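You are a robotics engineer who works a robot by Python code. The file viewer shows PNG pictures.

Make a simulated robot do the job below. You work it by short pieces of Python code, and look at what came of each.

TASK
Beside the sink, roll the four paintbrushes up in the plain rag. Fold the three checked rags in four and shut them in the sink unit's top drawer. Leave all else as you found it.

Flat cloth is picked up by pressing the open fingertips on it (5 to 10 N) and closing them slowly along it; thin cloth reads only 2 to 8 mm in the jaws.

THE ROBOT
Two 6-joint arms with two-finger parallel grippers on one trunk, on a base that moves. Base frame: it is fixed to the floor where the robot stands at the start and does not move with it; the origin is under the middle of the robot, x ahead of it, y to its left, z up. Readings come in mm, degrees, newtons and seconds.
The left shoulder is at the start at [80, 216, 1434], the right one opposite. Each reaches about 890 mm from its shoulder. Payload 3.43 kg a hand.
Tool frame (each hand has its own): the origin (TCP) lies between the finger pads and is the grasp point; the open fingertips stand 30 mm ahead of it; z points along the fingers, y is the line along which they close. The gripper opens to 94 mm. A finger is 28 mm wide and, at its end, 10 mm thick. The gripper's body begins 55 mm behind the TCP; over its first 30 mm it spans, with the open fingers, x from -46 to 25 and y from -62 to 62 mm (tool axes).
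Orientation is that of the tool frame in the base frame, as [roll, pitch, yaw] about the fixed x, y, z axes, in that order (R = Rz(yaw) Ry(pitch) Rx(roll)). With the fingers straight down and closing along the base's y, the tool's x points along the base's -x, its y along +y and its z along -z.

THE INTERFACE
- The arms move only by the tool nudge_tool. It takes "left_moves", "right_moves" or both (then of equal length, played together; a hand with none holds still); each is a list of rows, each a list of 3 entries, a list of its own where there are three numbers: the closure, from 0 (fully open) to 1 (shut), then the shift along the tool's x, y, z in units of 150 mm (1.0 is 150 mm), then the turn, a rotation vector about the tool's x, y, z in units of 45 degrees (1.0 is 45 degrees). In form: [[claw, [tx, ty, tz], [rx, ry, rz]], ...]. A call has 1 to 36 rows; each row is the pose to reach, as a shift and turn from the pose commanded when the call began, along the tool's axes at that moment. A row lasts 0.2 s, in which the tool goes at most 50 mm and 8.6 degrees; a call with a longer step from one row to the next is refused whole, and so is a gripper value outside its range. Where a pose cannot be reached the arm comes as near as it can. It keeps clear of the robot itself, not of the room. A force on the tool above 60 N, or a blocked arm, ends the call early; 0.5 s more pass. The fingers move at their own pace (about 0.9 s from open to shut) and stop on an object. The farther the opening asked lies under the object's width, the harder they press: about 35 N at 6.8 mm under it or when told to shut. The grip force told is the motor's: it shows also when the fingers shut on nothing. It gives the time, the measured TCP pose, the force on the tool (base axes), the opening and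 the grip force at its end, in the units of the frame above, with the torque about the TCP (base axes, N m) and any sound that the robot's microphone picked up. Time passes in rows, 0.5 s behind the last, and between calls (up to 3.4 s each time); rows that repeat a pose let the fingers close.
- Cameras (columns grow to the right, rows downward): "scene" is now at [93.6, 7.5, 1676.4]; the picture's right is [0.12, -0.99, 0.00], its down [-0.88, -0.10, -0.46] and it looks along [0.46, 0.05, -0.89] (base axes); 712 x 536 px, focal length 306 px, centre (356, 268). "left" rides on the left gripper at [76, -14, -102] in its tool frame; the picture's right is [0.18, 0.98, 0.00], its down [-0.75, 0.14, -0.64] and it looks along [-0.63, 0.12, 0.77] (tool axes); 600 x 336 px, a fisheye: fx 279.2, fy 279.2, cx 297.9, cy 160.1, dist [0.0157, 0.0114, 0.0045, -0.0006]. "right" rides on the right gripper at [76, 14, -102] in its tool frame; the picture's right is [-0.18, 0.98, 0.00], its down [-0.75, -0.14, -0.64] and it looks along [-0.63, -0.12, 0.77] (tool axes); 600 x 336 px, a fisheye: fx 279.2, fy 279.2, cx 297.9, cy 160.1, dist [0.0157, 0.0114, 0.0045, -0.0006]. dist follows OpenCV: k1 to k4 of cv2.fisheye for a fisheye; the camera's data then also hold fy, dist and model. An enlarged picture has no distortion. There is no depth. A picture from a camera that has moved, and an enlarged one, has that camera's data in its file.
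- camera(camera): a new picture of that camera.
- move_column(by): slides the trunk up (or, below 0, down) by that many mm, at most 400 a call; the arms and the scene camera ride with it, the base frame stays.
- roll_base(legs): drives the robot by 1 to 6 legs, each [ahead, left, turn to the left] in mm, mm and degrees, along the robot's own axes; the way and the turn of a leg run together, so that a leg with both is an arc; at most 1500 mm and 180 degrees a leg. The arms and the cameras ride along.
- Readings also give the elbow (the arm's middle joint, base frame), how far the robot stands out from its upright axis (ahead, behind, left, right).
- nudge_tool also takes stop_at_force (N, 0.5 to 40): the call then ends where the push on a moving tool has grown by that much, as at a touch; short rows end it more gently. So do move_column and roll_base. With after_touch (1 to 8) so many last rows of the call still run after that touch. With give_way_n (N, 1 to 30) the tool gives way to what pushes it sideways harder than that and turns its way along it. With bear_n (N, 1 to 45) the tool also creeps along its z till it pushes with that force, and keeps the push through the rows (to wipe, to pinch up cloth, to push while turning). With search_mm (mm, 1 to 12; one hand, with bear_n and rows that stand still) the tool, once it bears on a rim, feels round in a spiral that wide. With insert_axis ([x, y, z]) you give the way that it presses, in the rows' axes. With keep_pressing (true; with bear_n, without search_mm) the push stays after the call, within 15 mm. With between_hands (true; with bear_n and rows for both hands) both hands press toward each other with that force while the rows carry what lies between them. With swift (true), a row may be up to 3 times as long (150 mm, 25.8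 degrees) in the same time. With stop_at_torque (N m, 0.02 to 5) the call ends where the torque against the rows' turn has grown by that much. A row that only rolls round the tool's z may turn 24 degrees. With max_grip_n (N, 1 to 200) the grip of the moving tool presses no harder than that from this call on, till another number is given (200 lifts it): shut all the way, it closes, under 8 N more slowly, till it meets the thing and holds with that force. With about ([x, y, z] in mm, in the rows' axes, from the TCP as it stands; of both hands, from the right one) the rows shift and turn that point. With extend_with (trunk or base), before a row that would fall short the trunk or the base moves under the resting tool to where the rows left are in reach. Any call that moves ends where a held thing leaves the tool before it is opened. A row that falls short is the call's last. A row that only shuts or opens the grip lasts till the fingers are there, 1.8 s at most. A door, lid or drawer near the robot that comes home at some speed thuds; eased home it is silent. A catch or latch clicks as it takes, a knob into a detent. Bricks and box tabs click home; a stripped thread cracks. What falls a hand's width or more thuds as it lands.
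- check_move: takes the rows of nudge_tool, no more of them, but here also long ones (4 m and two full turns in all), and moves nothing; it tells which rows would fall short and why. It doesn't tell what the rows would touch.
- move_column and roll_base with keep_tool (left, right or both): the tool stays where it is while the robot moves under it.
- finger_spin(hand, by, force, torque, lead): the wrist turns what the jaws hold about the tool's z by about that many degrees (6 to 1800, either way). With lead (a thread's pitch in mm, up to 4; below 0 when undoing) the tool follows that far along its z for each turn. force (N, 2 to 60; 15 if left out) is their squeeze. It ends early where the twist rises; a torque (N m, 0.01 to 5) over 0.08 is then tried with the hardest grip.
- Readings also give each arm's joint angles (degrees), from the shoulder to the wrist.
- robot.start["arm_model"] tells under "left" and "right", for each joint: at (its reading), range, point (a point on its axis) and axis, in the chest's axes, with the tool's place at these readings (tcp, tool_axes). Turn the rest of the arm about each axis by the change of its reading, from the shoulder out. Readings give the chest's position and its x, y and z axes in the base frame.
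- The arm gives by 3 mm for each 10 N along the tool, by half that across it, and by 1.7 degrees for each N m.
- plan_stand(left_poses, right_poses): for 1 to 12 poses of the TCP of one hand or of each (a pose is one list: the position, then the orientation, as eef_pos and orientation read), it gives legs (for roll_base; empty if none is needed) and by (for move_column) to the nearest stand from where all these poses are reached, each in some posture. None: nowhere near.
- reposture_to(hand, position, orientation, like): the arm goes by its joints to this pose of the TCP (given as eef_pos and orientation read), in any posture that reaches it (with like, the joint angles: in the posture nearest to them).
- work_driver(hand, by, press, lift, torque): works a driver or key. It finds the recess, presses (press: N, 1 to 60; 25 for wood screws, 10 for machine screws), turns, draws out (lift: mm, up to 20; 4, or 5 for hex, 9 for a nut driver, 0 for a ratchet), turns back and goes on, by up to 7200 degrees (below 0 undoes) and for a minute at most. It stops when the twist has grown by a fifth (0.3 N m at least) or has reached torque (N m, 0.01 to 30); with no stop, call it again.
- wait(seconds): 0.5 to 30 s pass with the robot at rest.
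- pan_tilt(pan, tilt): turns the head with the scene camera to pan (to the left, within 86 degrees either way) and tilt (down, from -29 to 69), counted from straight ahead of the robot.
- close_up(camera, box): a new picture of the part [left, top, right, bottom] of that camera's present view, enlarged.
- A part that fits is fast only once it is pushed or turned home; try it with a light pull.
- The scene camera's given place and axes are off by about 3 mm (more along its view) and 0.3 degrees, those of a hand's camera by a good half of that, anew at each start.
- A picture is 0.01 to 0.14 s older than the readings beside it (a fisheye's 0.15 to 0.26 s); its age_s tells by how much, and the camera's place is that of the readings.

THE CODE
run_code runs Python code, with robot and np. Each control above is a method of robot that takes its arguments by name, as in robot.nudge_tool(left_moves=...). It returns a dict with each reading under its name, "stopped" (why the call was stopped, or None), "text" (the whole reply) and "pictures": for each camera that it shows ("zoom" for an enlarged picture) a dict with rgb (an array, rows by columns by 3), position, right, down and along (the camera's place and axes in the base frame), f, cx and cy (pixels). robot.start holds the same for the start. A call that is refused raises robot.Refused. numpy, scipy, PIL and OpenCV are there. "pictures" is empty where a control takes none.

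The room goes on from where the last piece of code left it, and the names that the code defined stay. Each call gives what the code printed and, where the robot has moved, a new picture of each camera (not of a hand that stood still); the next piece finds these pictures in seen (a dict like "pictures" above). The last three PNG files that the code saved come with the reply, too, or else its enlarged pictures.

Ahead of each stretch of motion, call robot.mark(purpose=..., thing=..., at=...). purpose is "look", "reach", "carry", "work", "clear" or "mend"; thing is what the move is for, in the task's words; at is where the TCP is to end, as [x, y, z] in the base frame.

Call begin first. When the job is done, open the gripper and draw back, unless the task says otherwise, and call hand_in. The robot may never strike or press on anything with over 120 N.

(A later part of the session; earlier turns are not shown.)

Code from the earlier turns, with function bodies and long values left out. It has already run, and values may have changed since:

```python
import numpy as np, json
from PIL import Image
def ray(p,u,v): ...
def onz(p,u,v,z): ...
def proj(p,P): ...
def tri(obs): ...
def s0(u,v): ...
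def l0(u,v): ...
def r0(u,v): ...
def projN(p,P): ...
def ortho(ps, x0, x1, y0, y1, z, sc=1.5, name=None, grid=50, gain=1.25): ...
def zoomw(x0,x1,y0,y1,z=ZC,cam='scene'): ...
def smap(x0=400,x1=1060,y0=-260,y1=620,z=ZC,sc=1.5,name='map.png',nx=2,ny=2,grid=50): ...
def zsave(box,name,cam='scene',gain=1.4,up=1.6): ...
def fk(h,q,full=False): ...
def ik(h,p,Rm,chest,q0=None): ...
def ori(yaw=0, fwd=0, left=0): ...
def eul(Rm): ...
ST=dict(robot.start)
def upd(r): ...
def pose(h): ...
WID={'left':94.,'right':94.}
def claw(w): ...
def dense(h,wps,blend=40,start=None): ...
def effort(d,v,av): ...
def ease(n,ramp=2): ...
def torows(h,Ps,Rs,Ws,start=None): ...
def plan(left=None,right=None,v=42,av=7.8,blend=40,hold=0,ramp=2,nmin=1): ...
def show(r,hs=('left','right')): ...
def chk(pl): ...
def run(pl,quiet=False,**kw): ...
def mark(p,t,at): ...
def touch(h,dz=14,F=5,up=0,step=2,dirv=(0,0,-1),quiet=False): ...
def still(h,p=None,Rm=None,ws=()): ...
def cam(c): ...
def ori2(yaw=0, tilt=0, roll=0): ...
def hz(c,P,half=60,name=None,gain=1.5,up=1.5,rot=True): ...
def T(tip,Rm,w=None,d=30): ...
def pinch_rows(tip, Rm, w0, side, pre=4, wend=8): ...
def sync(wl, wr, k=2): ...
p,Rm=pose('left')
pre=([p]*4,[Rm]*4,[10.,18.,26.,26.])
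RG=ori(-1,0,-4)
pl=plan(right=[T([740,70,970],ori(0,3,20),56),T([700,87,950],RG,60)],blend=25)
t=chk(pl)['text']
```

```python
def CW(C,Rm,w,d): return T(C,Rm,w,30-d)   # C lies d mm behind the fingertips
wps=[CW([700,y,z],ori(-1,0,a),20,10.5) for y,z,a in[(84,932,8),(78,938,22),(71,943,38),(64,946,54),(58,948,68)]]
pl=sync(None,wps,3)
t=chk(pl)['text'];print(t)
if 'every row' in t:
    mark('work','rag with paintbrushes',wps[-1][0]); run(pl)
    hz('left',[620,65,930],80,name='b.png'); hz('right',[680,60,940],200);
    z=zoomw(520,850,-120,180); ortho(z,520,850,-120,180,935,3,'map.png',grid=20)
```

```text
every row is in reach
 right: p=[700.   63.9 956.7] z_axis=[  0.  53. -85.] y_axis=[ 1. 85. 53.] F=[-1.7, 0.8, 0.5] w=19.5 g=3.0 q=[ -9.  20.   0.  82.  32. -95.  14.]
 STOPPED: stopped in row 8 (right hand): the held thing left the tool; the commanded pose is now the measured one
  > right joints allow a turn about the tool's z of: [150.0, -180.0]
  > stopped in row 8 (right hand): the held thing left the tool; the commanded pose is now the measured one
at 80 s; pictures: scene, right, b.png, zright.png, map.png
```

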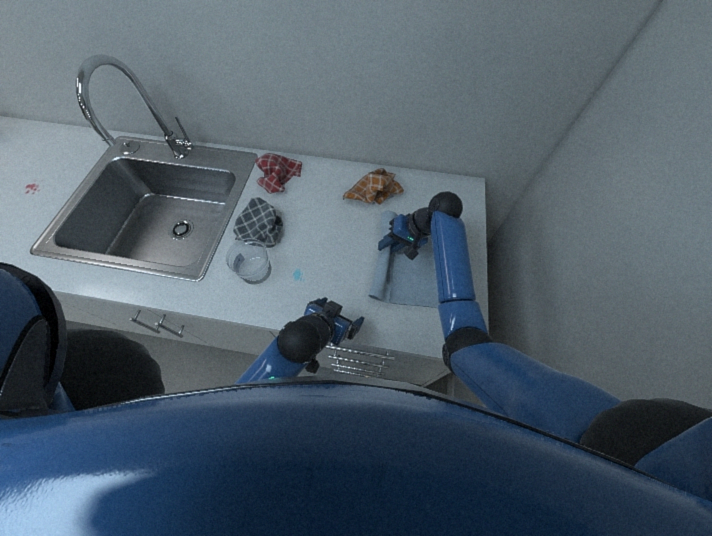

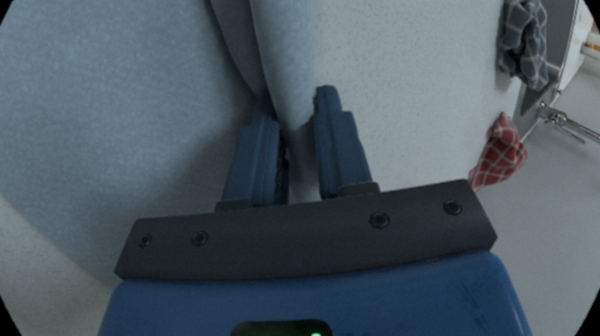

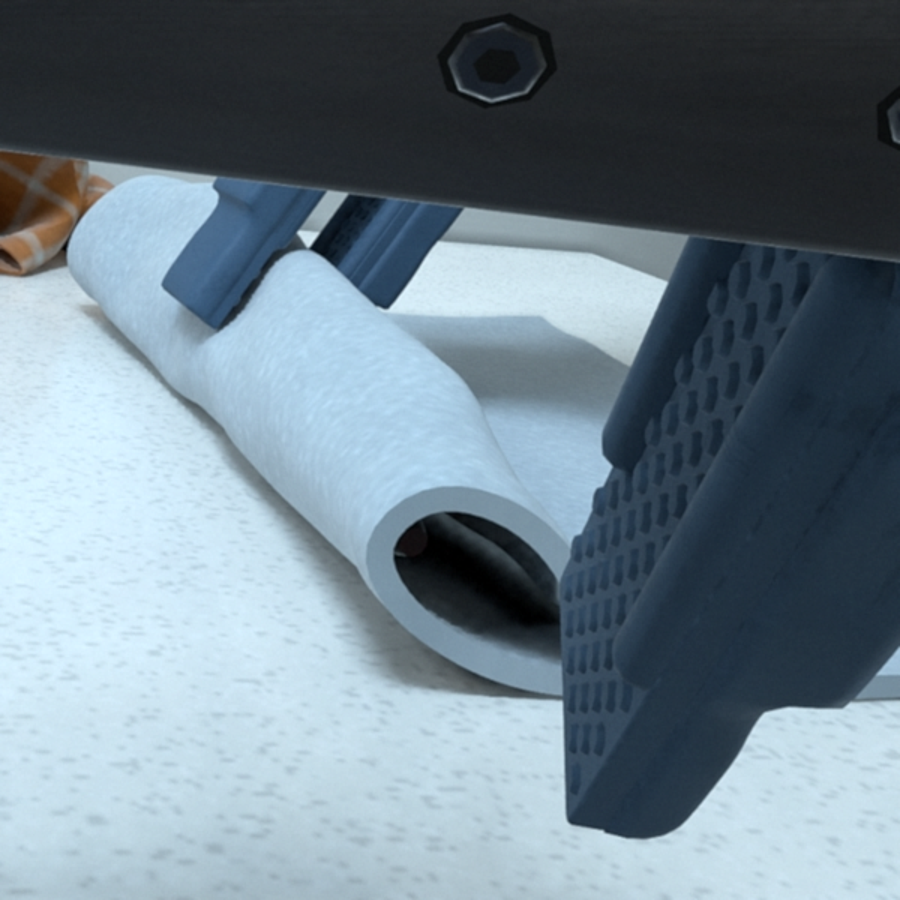

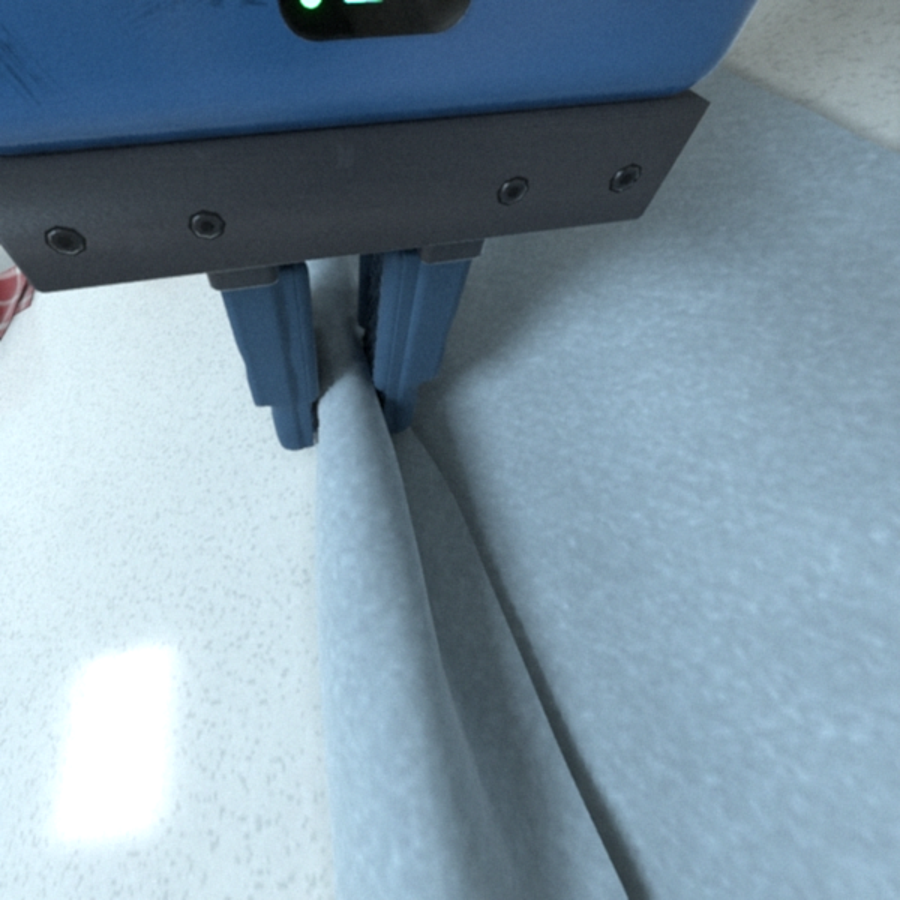

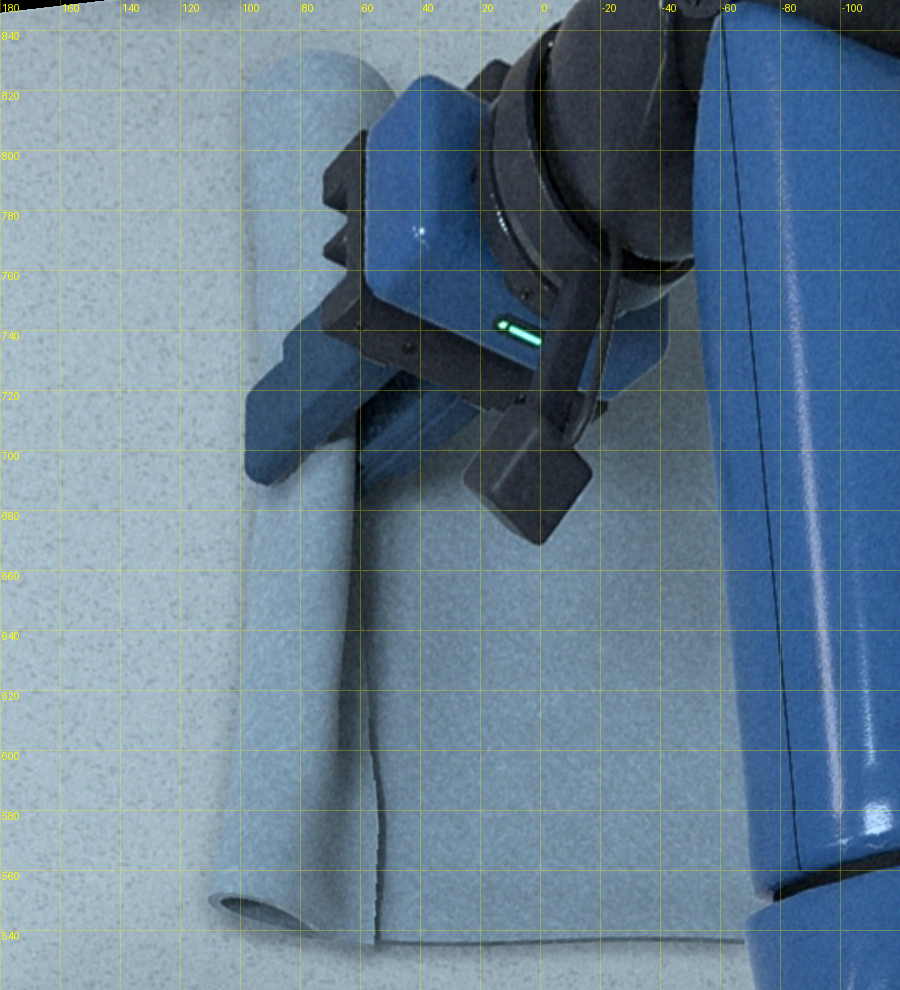

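```python
zl=hz('left',[560,85,928],32,name='a.png',gain=2.6); zr=hz('right',[660,66,925],90,name='b.png',gain=2.4)
z=zoomw(520,700,20,130,925); Image.fromarray(np.clip(z['rgb']*2.0,0,255).astype(np.uint8)).resize((1068,804),Image.BICUBIC).save('c.png')
print(pose('right'))
```

```text
(array([700. ,  63.9, 956.7]), array([[-1. ,  0. ,  0. ],
       [ 0. ,  0.8,  0.5],
       [ 0. ,  0.5, -0.8]]))
at 80 s; pictures: a.png, b.png, c.png
```

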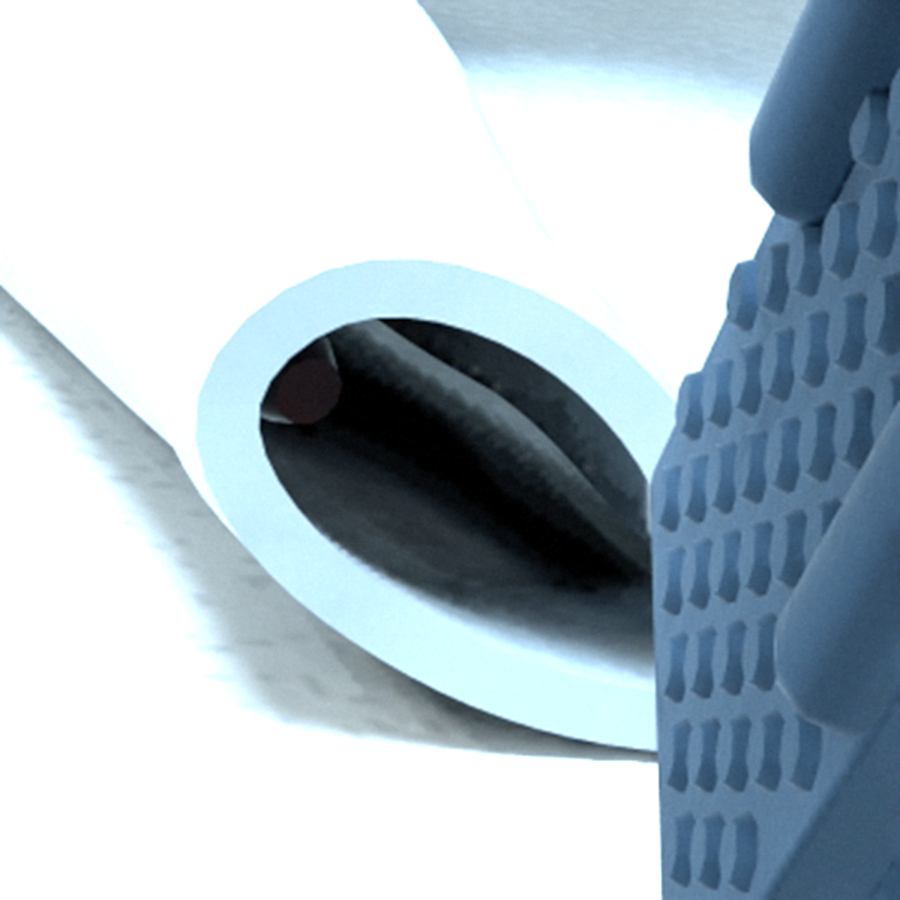

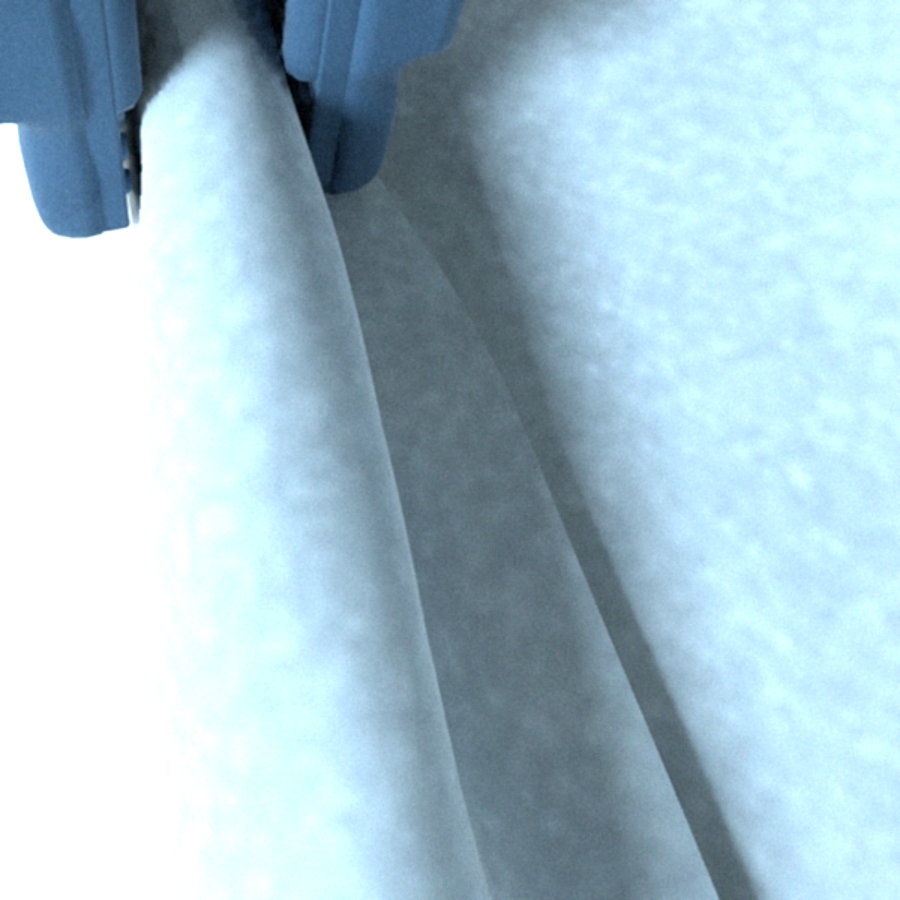

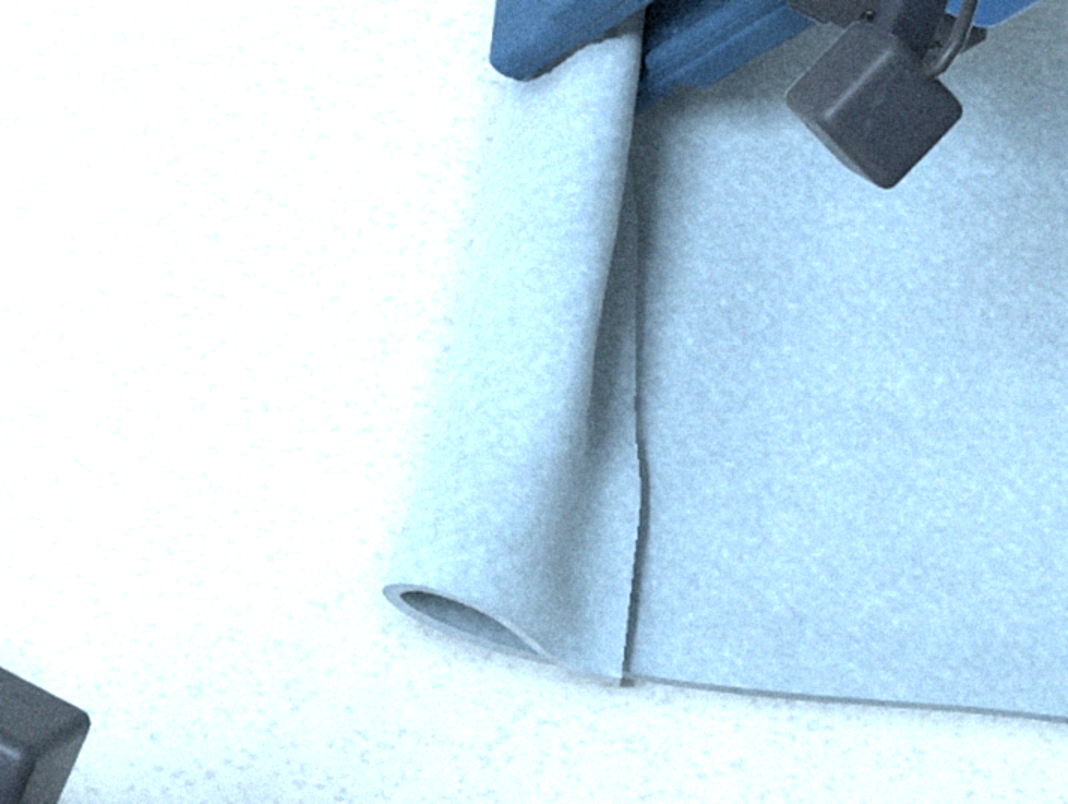

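```python
def unrot(z,u,v,up=1.5):
    H,W=z['rgb'].shape[:2]; return (W-1-u/up,H-1-v/up)
o,d=ray(zl,*unrot(zl,310,390)); print('red end',o+d*(596-o[0])/d[0])
pR=cam('right'); p,Rm=pose('right')
for uv in[(115,275),(497,240),(133,220),(468,180)]:
    o,d=ray(pR,*uv); o=Rm.T@(o-p); d=Rm.T@d; print('plate',o+d*(25-o[0])/d[0])
WID['right']=12.
wps=[T([700,y,z],ori(-1,0,a),12) for y,z,a in[(78,933,36),(68,937,47),(58,937,57),(50,935,63)]]
pl=sync(None,wps,2)
t=chk(pl)['text'];print(t)
if 'every row' in t:
    mark('work','rag with paintbrushes',wps[-1][0]); run(pl,max_grip_n=10)
    hz('left',[620,60,930],80,name='b.png'); hz('right',[680,50,930],200);
    z=zoomw(520,850,-120,180); ortho(z,520,850,-120,180,930,3,'map.png',grid=20)
```

```text
red end [596.   74.9 916.4]
plate [ 25.  -44.2 -76.7]
plate [ 25.   47.1 -76.3]
plate [ 25.  -46.4 -57.7]
plate [ 25.   47.9 -57.9]
every row is in reach
 right: p=[700.6  23.7 948.9] z_axis=[  0.  89. -46.] y_axis=[ 2. 46. 89.] F=[-0.5, 1.1, -0.4] w=17.2 g=7.5 q=[  5.  20.   0.  65.  62. -92.  -6.]
  > right joints allow a turn about the tool's z of: [170.0, -160.0]
at 82 s; pictures: scene, right, b.png, zright.png, map.png
```

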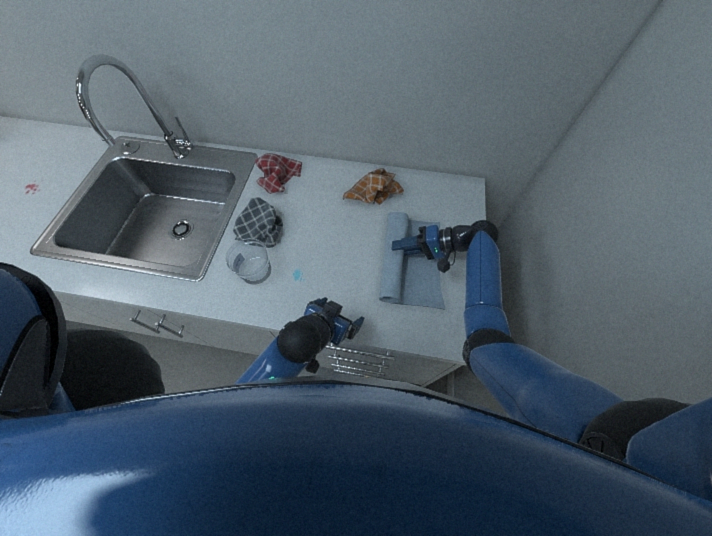

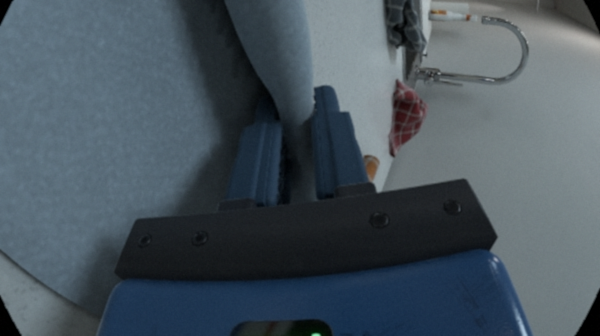

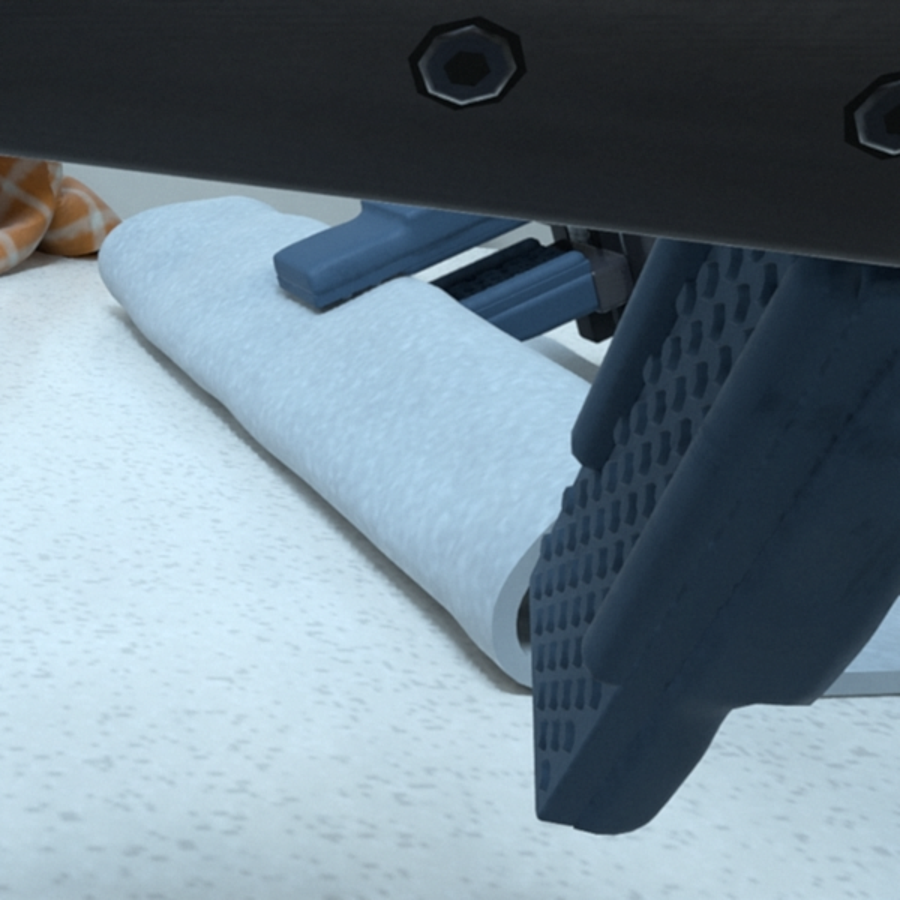

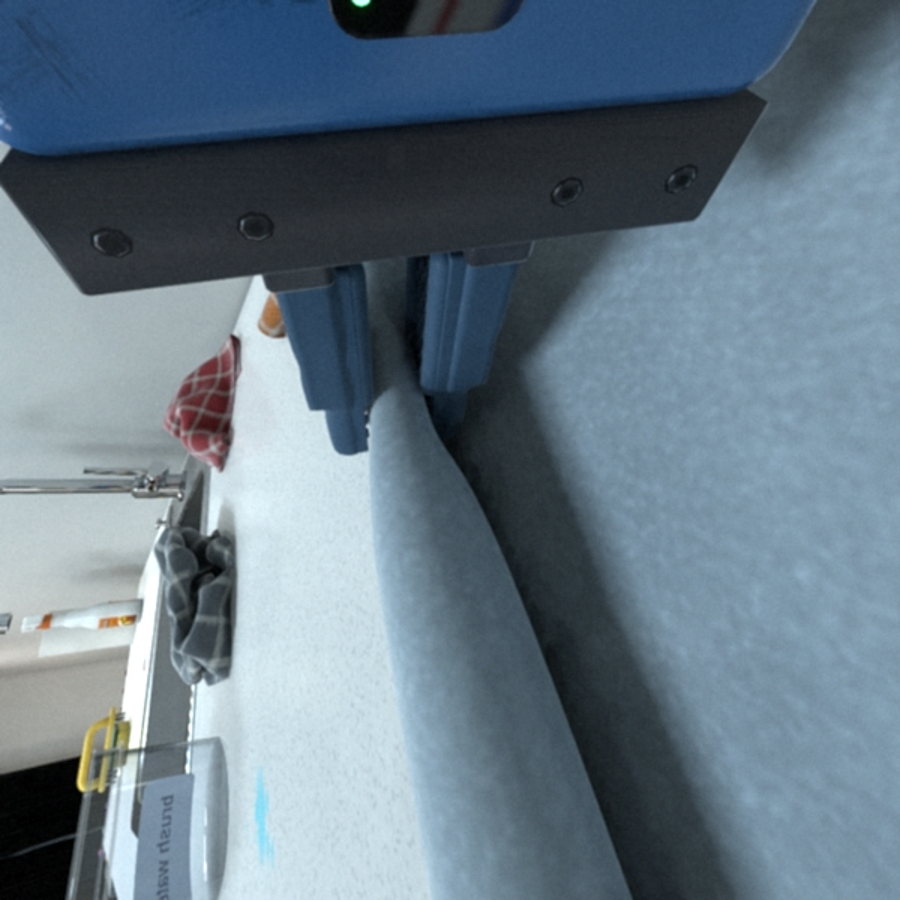

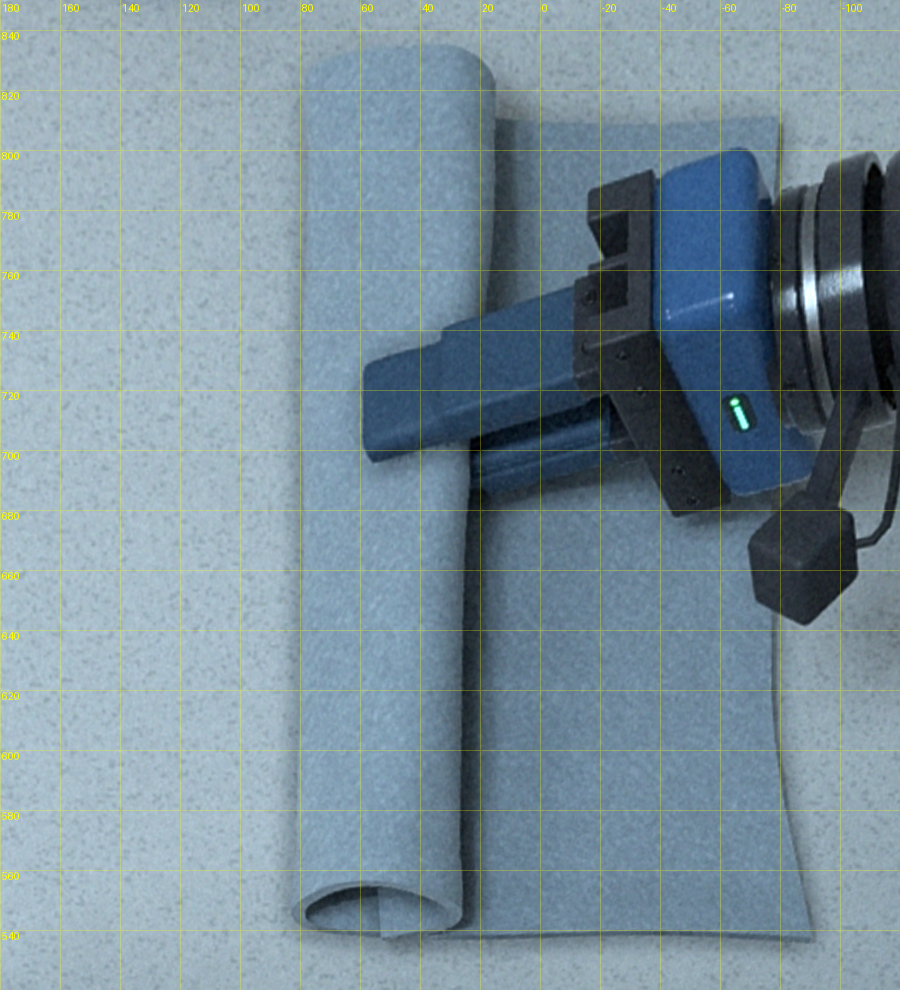

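```python
p,Rm=pose('right'); zt=Rm[:,2]
RP=ori(89)
pre=([p,p],[Rm]*2,[24.,24.]); WID['right']=24.
pl=plan(right=[(p-38*zt+[0,0,-4],Rm,25),T([692,25,965],ori(20,0,40),45),T([682,68,965],RP,94)],blend=15,v=25)
pl={'right':tuple(a+b for a,b in zip(pre,pl['right']))}
t=chk(pl)['text'];print(len(pl['right'][0]),t)
if 'every row' in t:
    mark('reach','rag with paintbrushes',T([682,68,934],RP)[0]); run(pl)
    hz('left',[620,60,930],80,name='b.png'); hz('right',[682,50,930],280);
    z=zoomw(520,850,-120,180); ortho(z,520,850,-120,180,925,3,'map.png',grid=20)
```

```text
19 every row is in reach
 right: p=[680.9  67.9 994.9] z_axis=[  -0.    0. -100.] y_axis=[-100.    2.    0.] F=[0.8, 0.2, -1.7] w=92.1 g=0.2 q=[ -22.   24.    0.   88.    0. -112.  -67.]
  > right joints allow a turn about the tool's z of: [240.0, -100.0]
at 87 s; pictures: scene, right, b.png, zright.png, map.png
```

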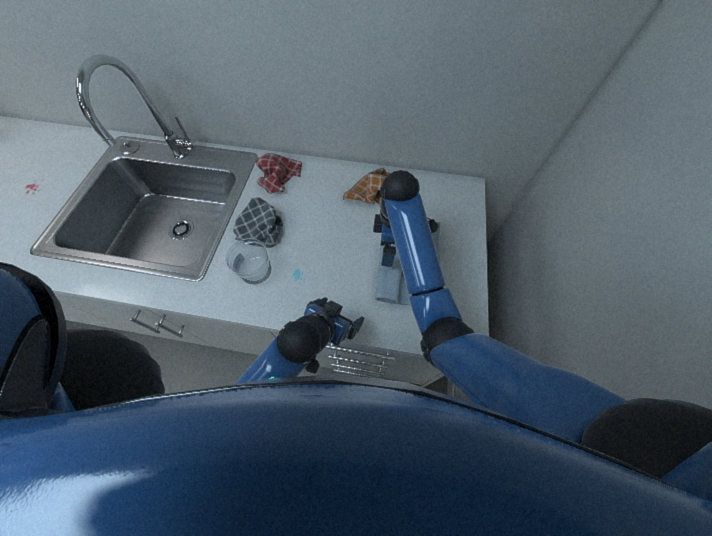

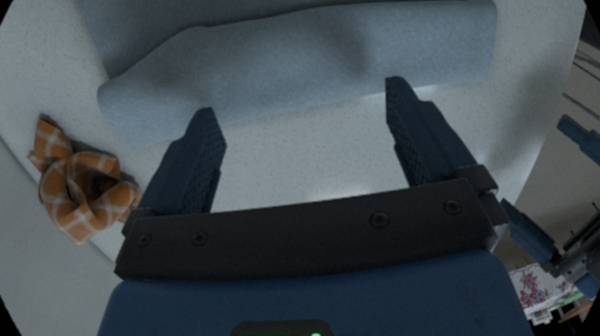

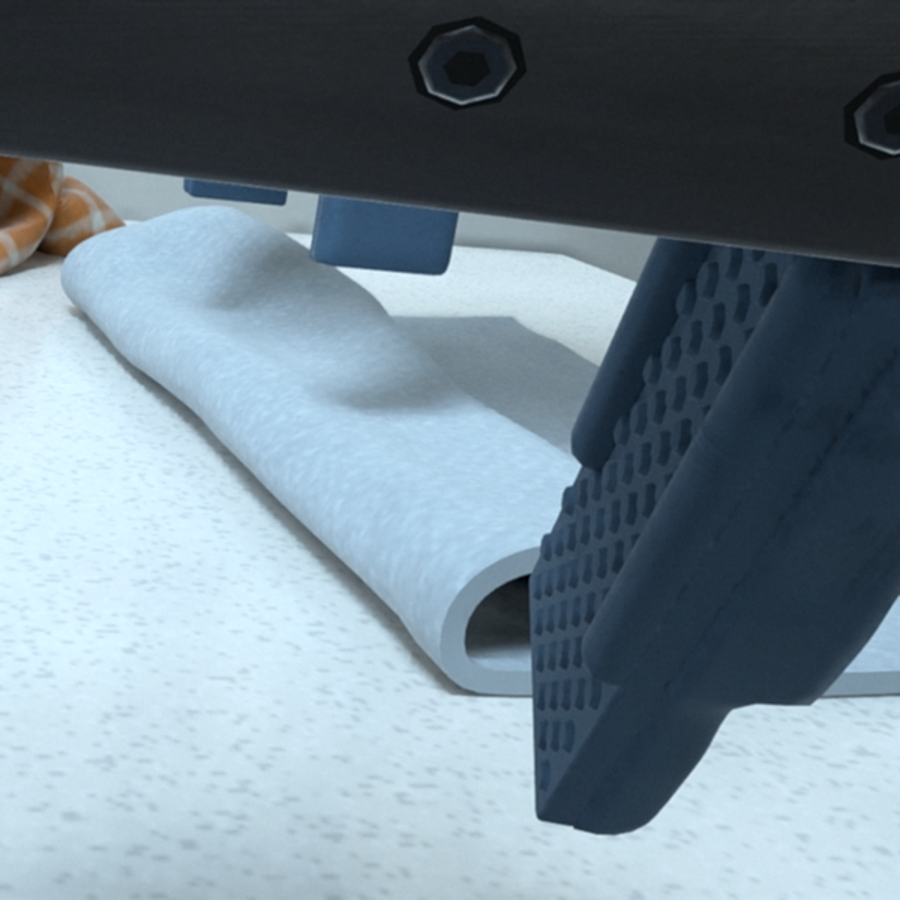

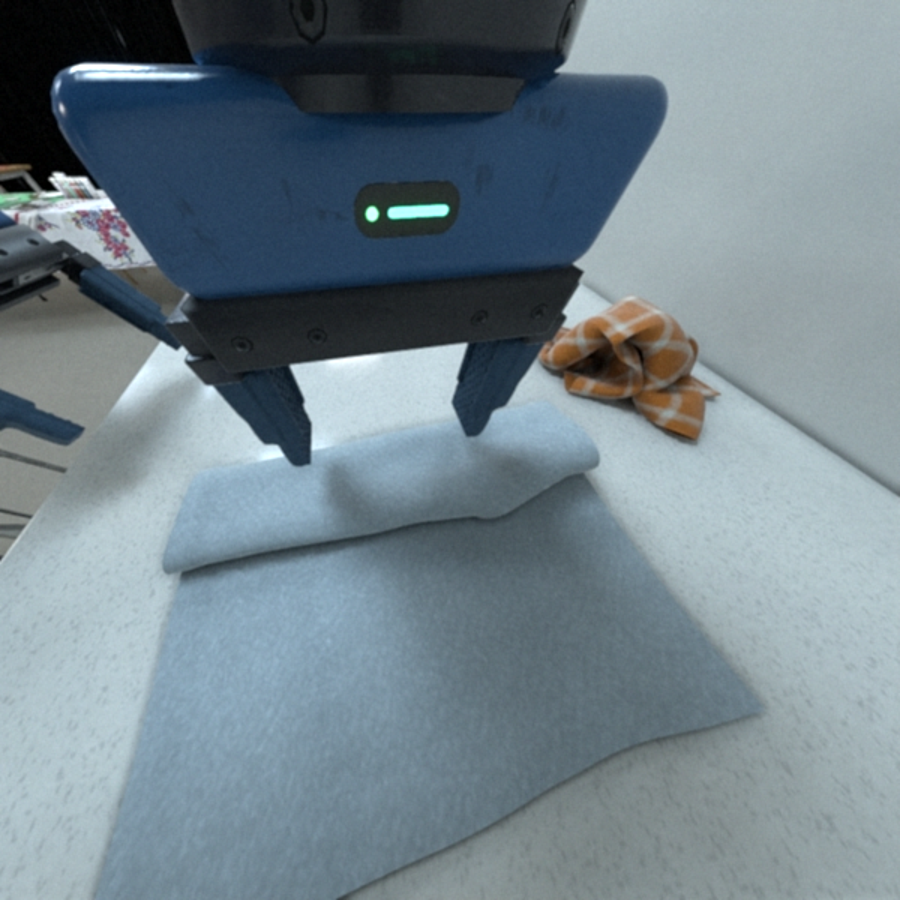

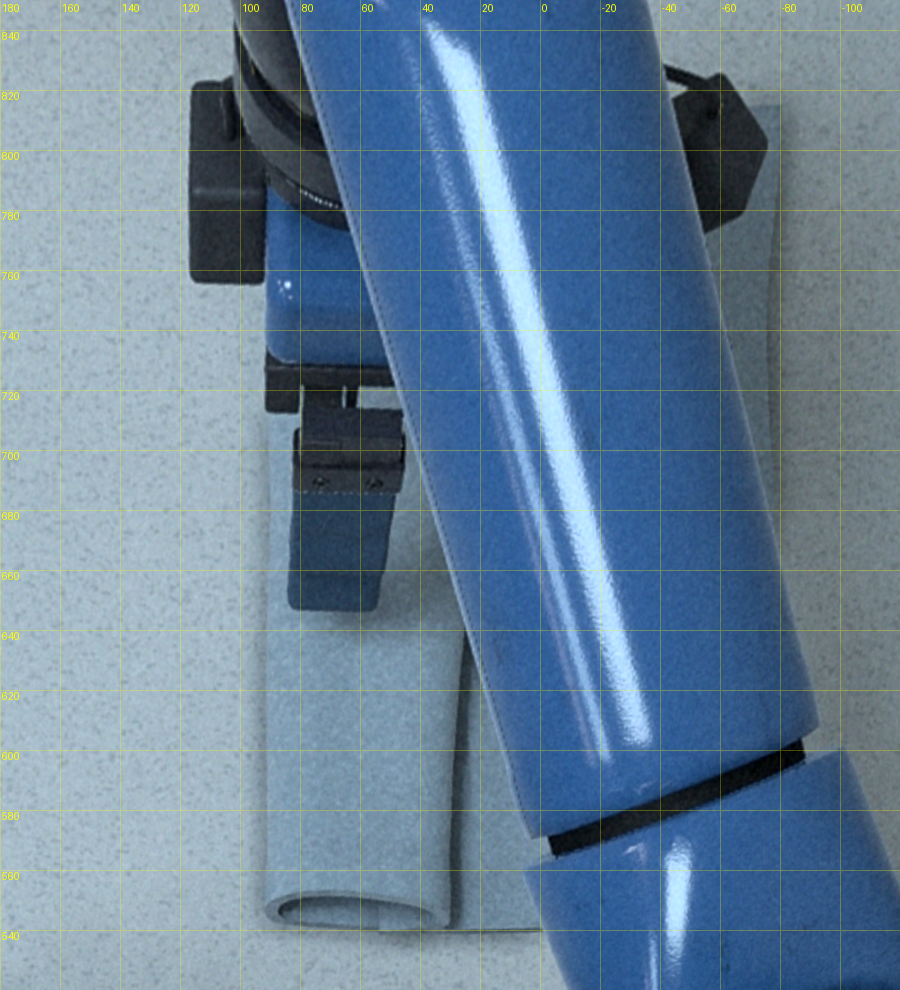

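```python
pR=cam('right'); ortho(pR,520,850,-60,140,925,3,'mR.png',grid=20,gain=1.6)
hz('right',[750,40,930],110,gain=1.8); 
pL=cam('left'); print(proj(pL,[545,60,920]))
```

```text
[197.9 108.5]
at 87 s; pictures: mR.png, zright.png
```

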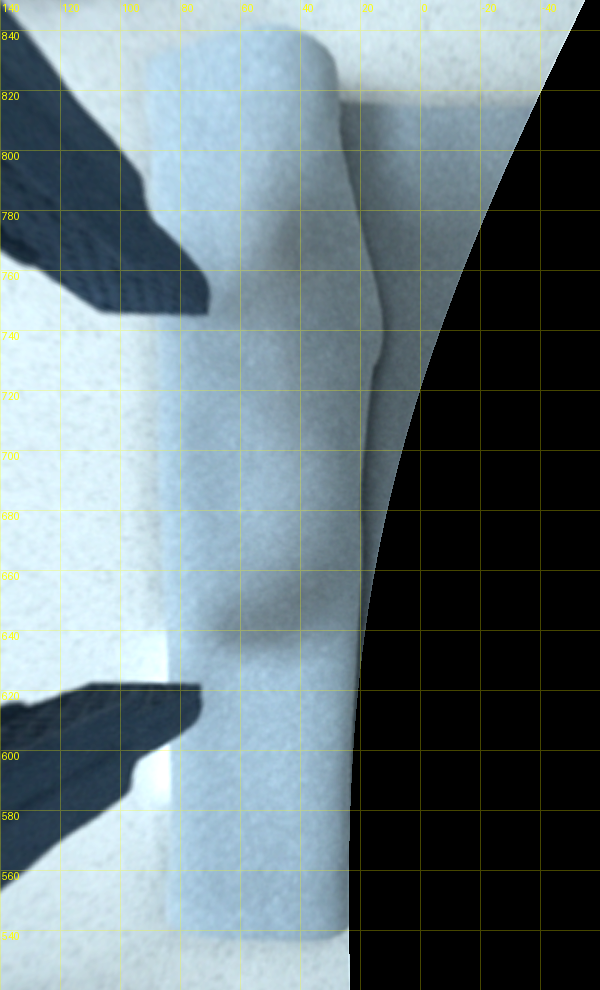

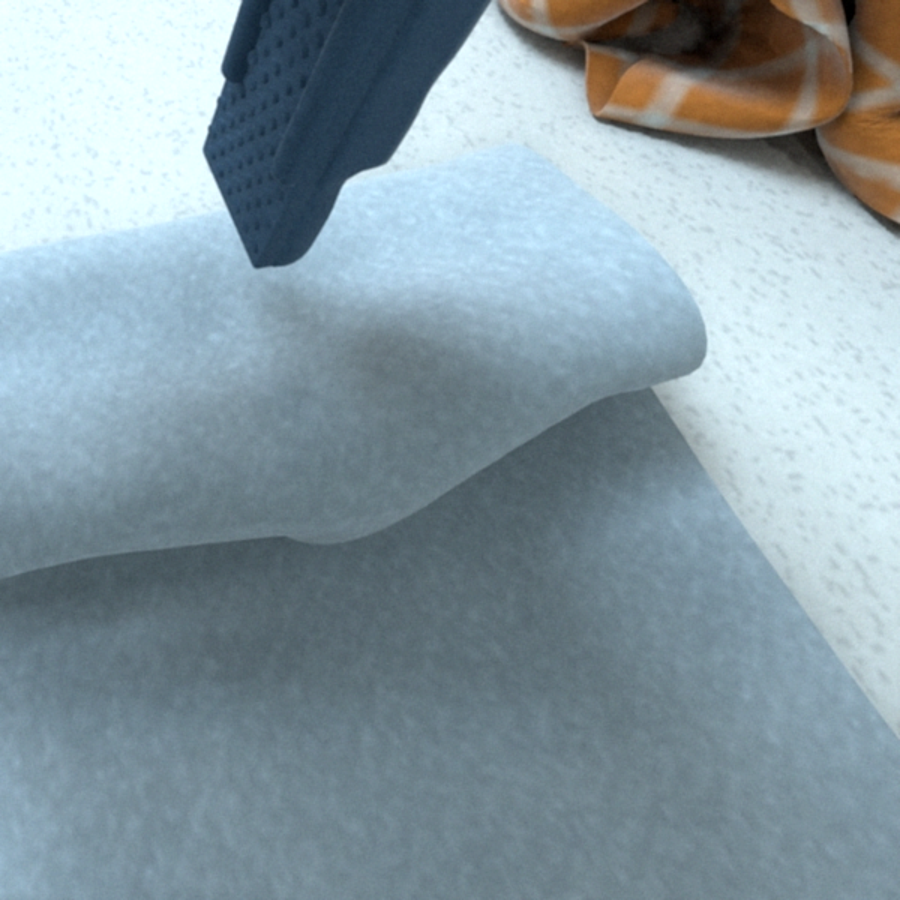

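```python
RG=ori(0,0,-2.5)
pl=plan(right=[T([705,51,958],RG,80),T([705,51,914.2],RG,80)],blend=12,v=22,hold=1)
t=chk(pl)['text'];print(len(pl['right'][0]),t)
if 'every row' in t:
    mark('reach','rag with paintbrushes',T([705,51,914.2],RG)[0]); run(pl)
    hz('left',[660,55,930],80,name='a.png'); hz('right',[690,50,925],170,name='b.png');
```

```text
16 every row is in reach
 right: p=[705.3  52.8 943.9] z_axis=[   0.   -5. -100.] y_axis=[ -1. 100.  -5.] F=[-0.9, 0.6, 0.1] w=80.1 g=0.1 q=[ -21.   25.    0.   76.   -3. -102.   20.]
  > right joints allow a turn about the tool's z of: [150.0, -190.0]
at 90 s; pictures: scene, right, a.png, b.png
```

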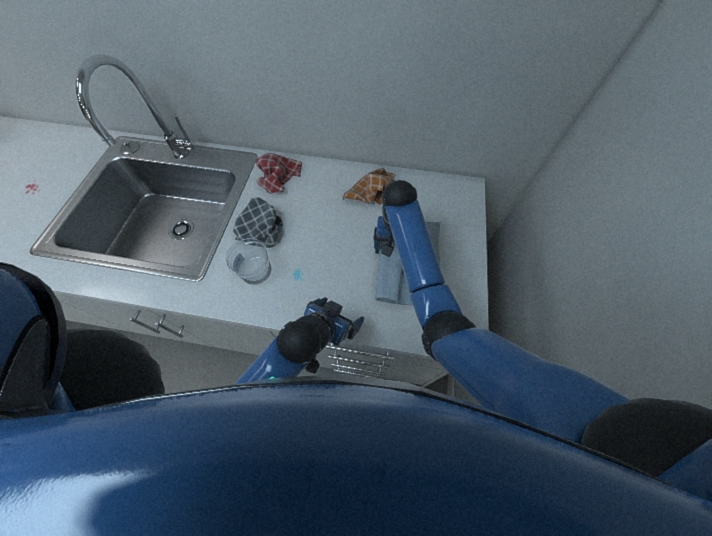

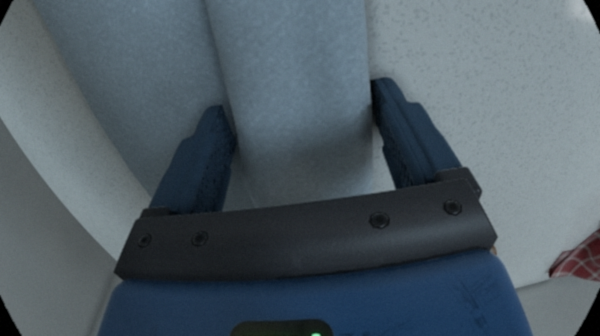

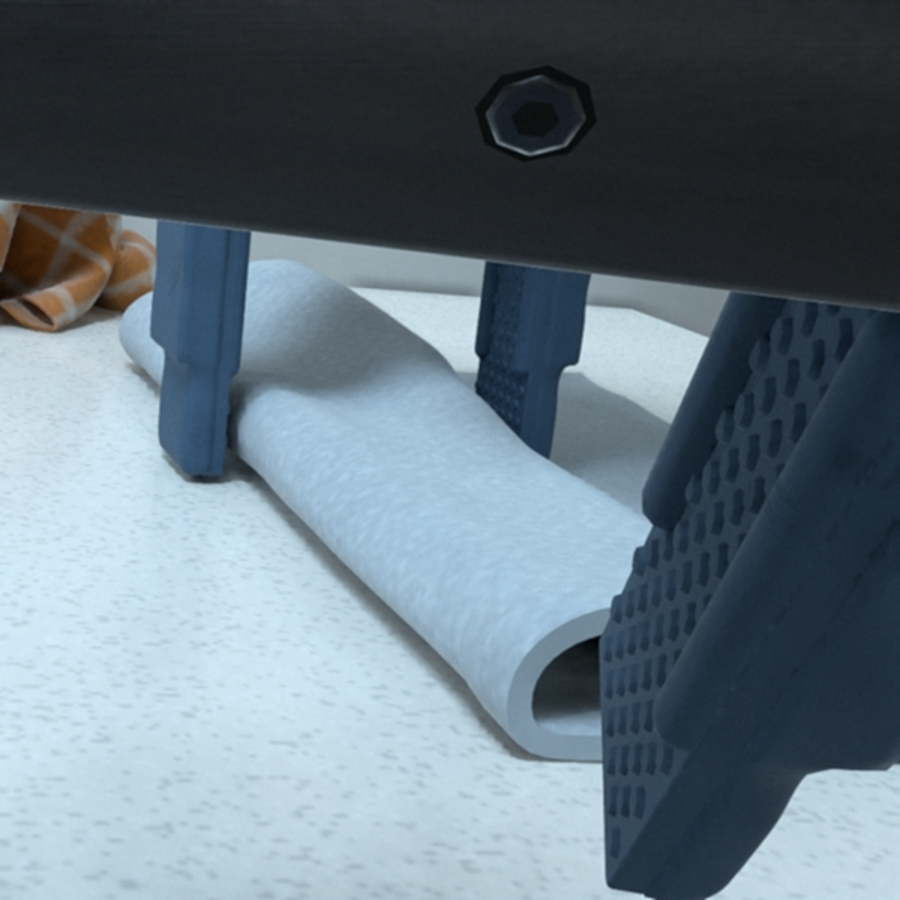

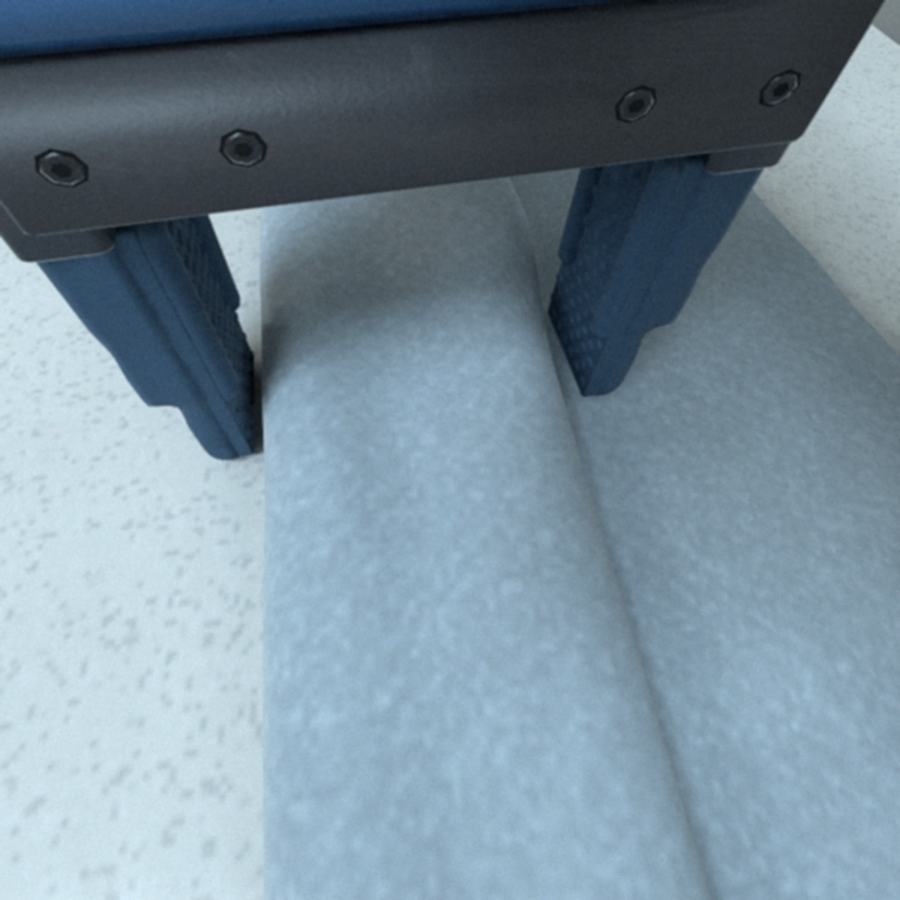

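```python
ws=[76,71,66,61,56,51,46,42,38,38,38]
Ps=[T([705,89-w/2 if w<76 else 52,914.6],RG)[0] for w in ws]
mark('work','rag with paintbrushes',Ps[-1])
run({'right':(Ps,[RG]*len(ws),[float(w) for w in ws])},max_grip_n=10)
hz('left',[640,60,930],80,name='a.png'); hz('right',[690,60,925],170,name='b.png');
z=zoomw(520,850,-120,180); ortho(z,520,850,-120,180,925,3,'map.png',grid=20);
```

```text
right: p=[705.6  70.9 945.3] z_axis=[   0.   -4. -100.] y_axis=[  0. 100.  -4.] F=[-1.0, 0.6, -0.6] w=45.1 g=0.4 q=[ -22.   27.    0.   74.   -2. -102.   22.]
  > right joints allow a turn about the tool's z of: [150.0, -190.0]
at 94 s; pictures: scene, right, a.png, b.png, map.png
```

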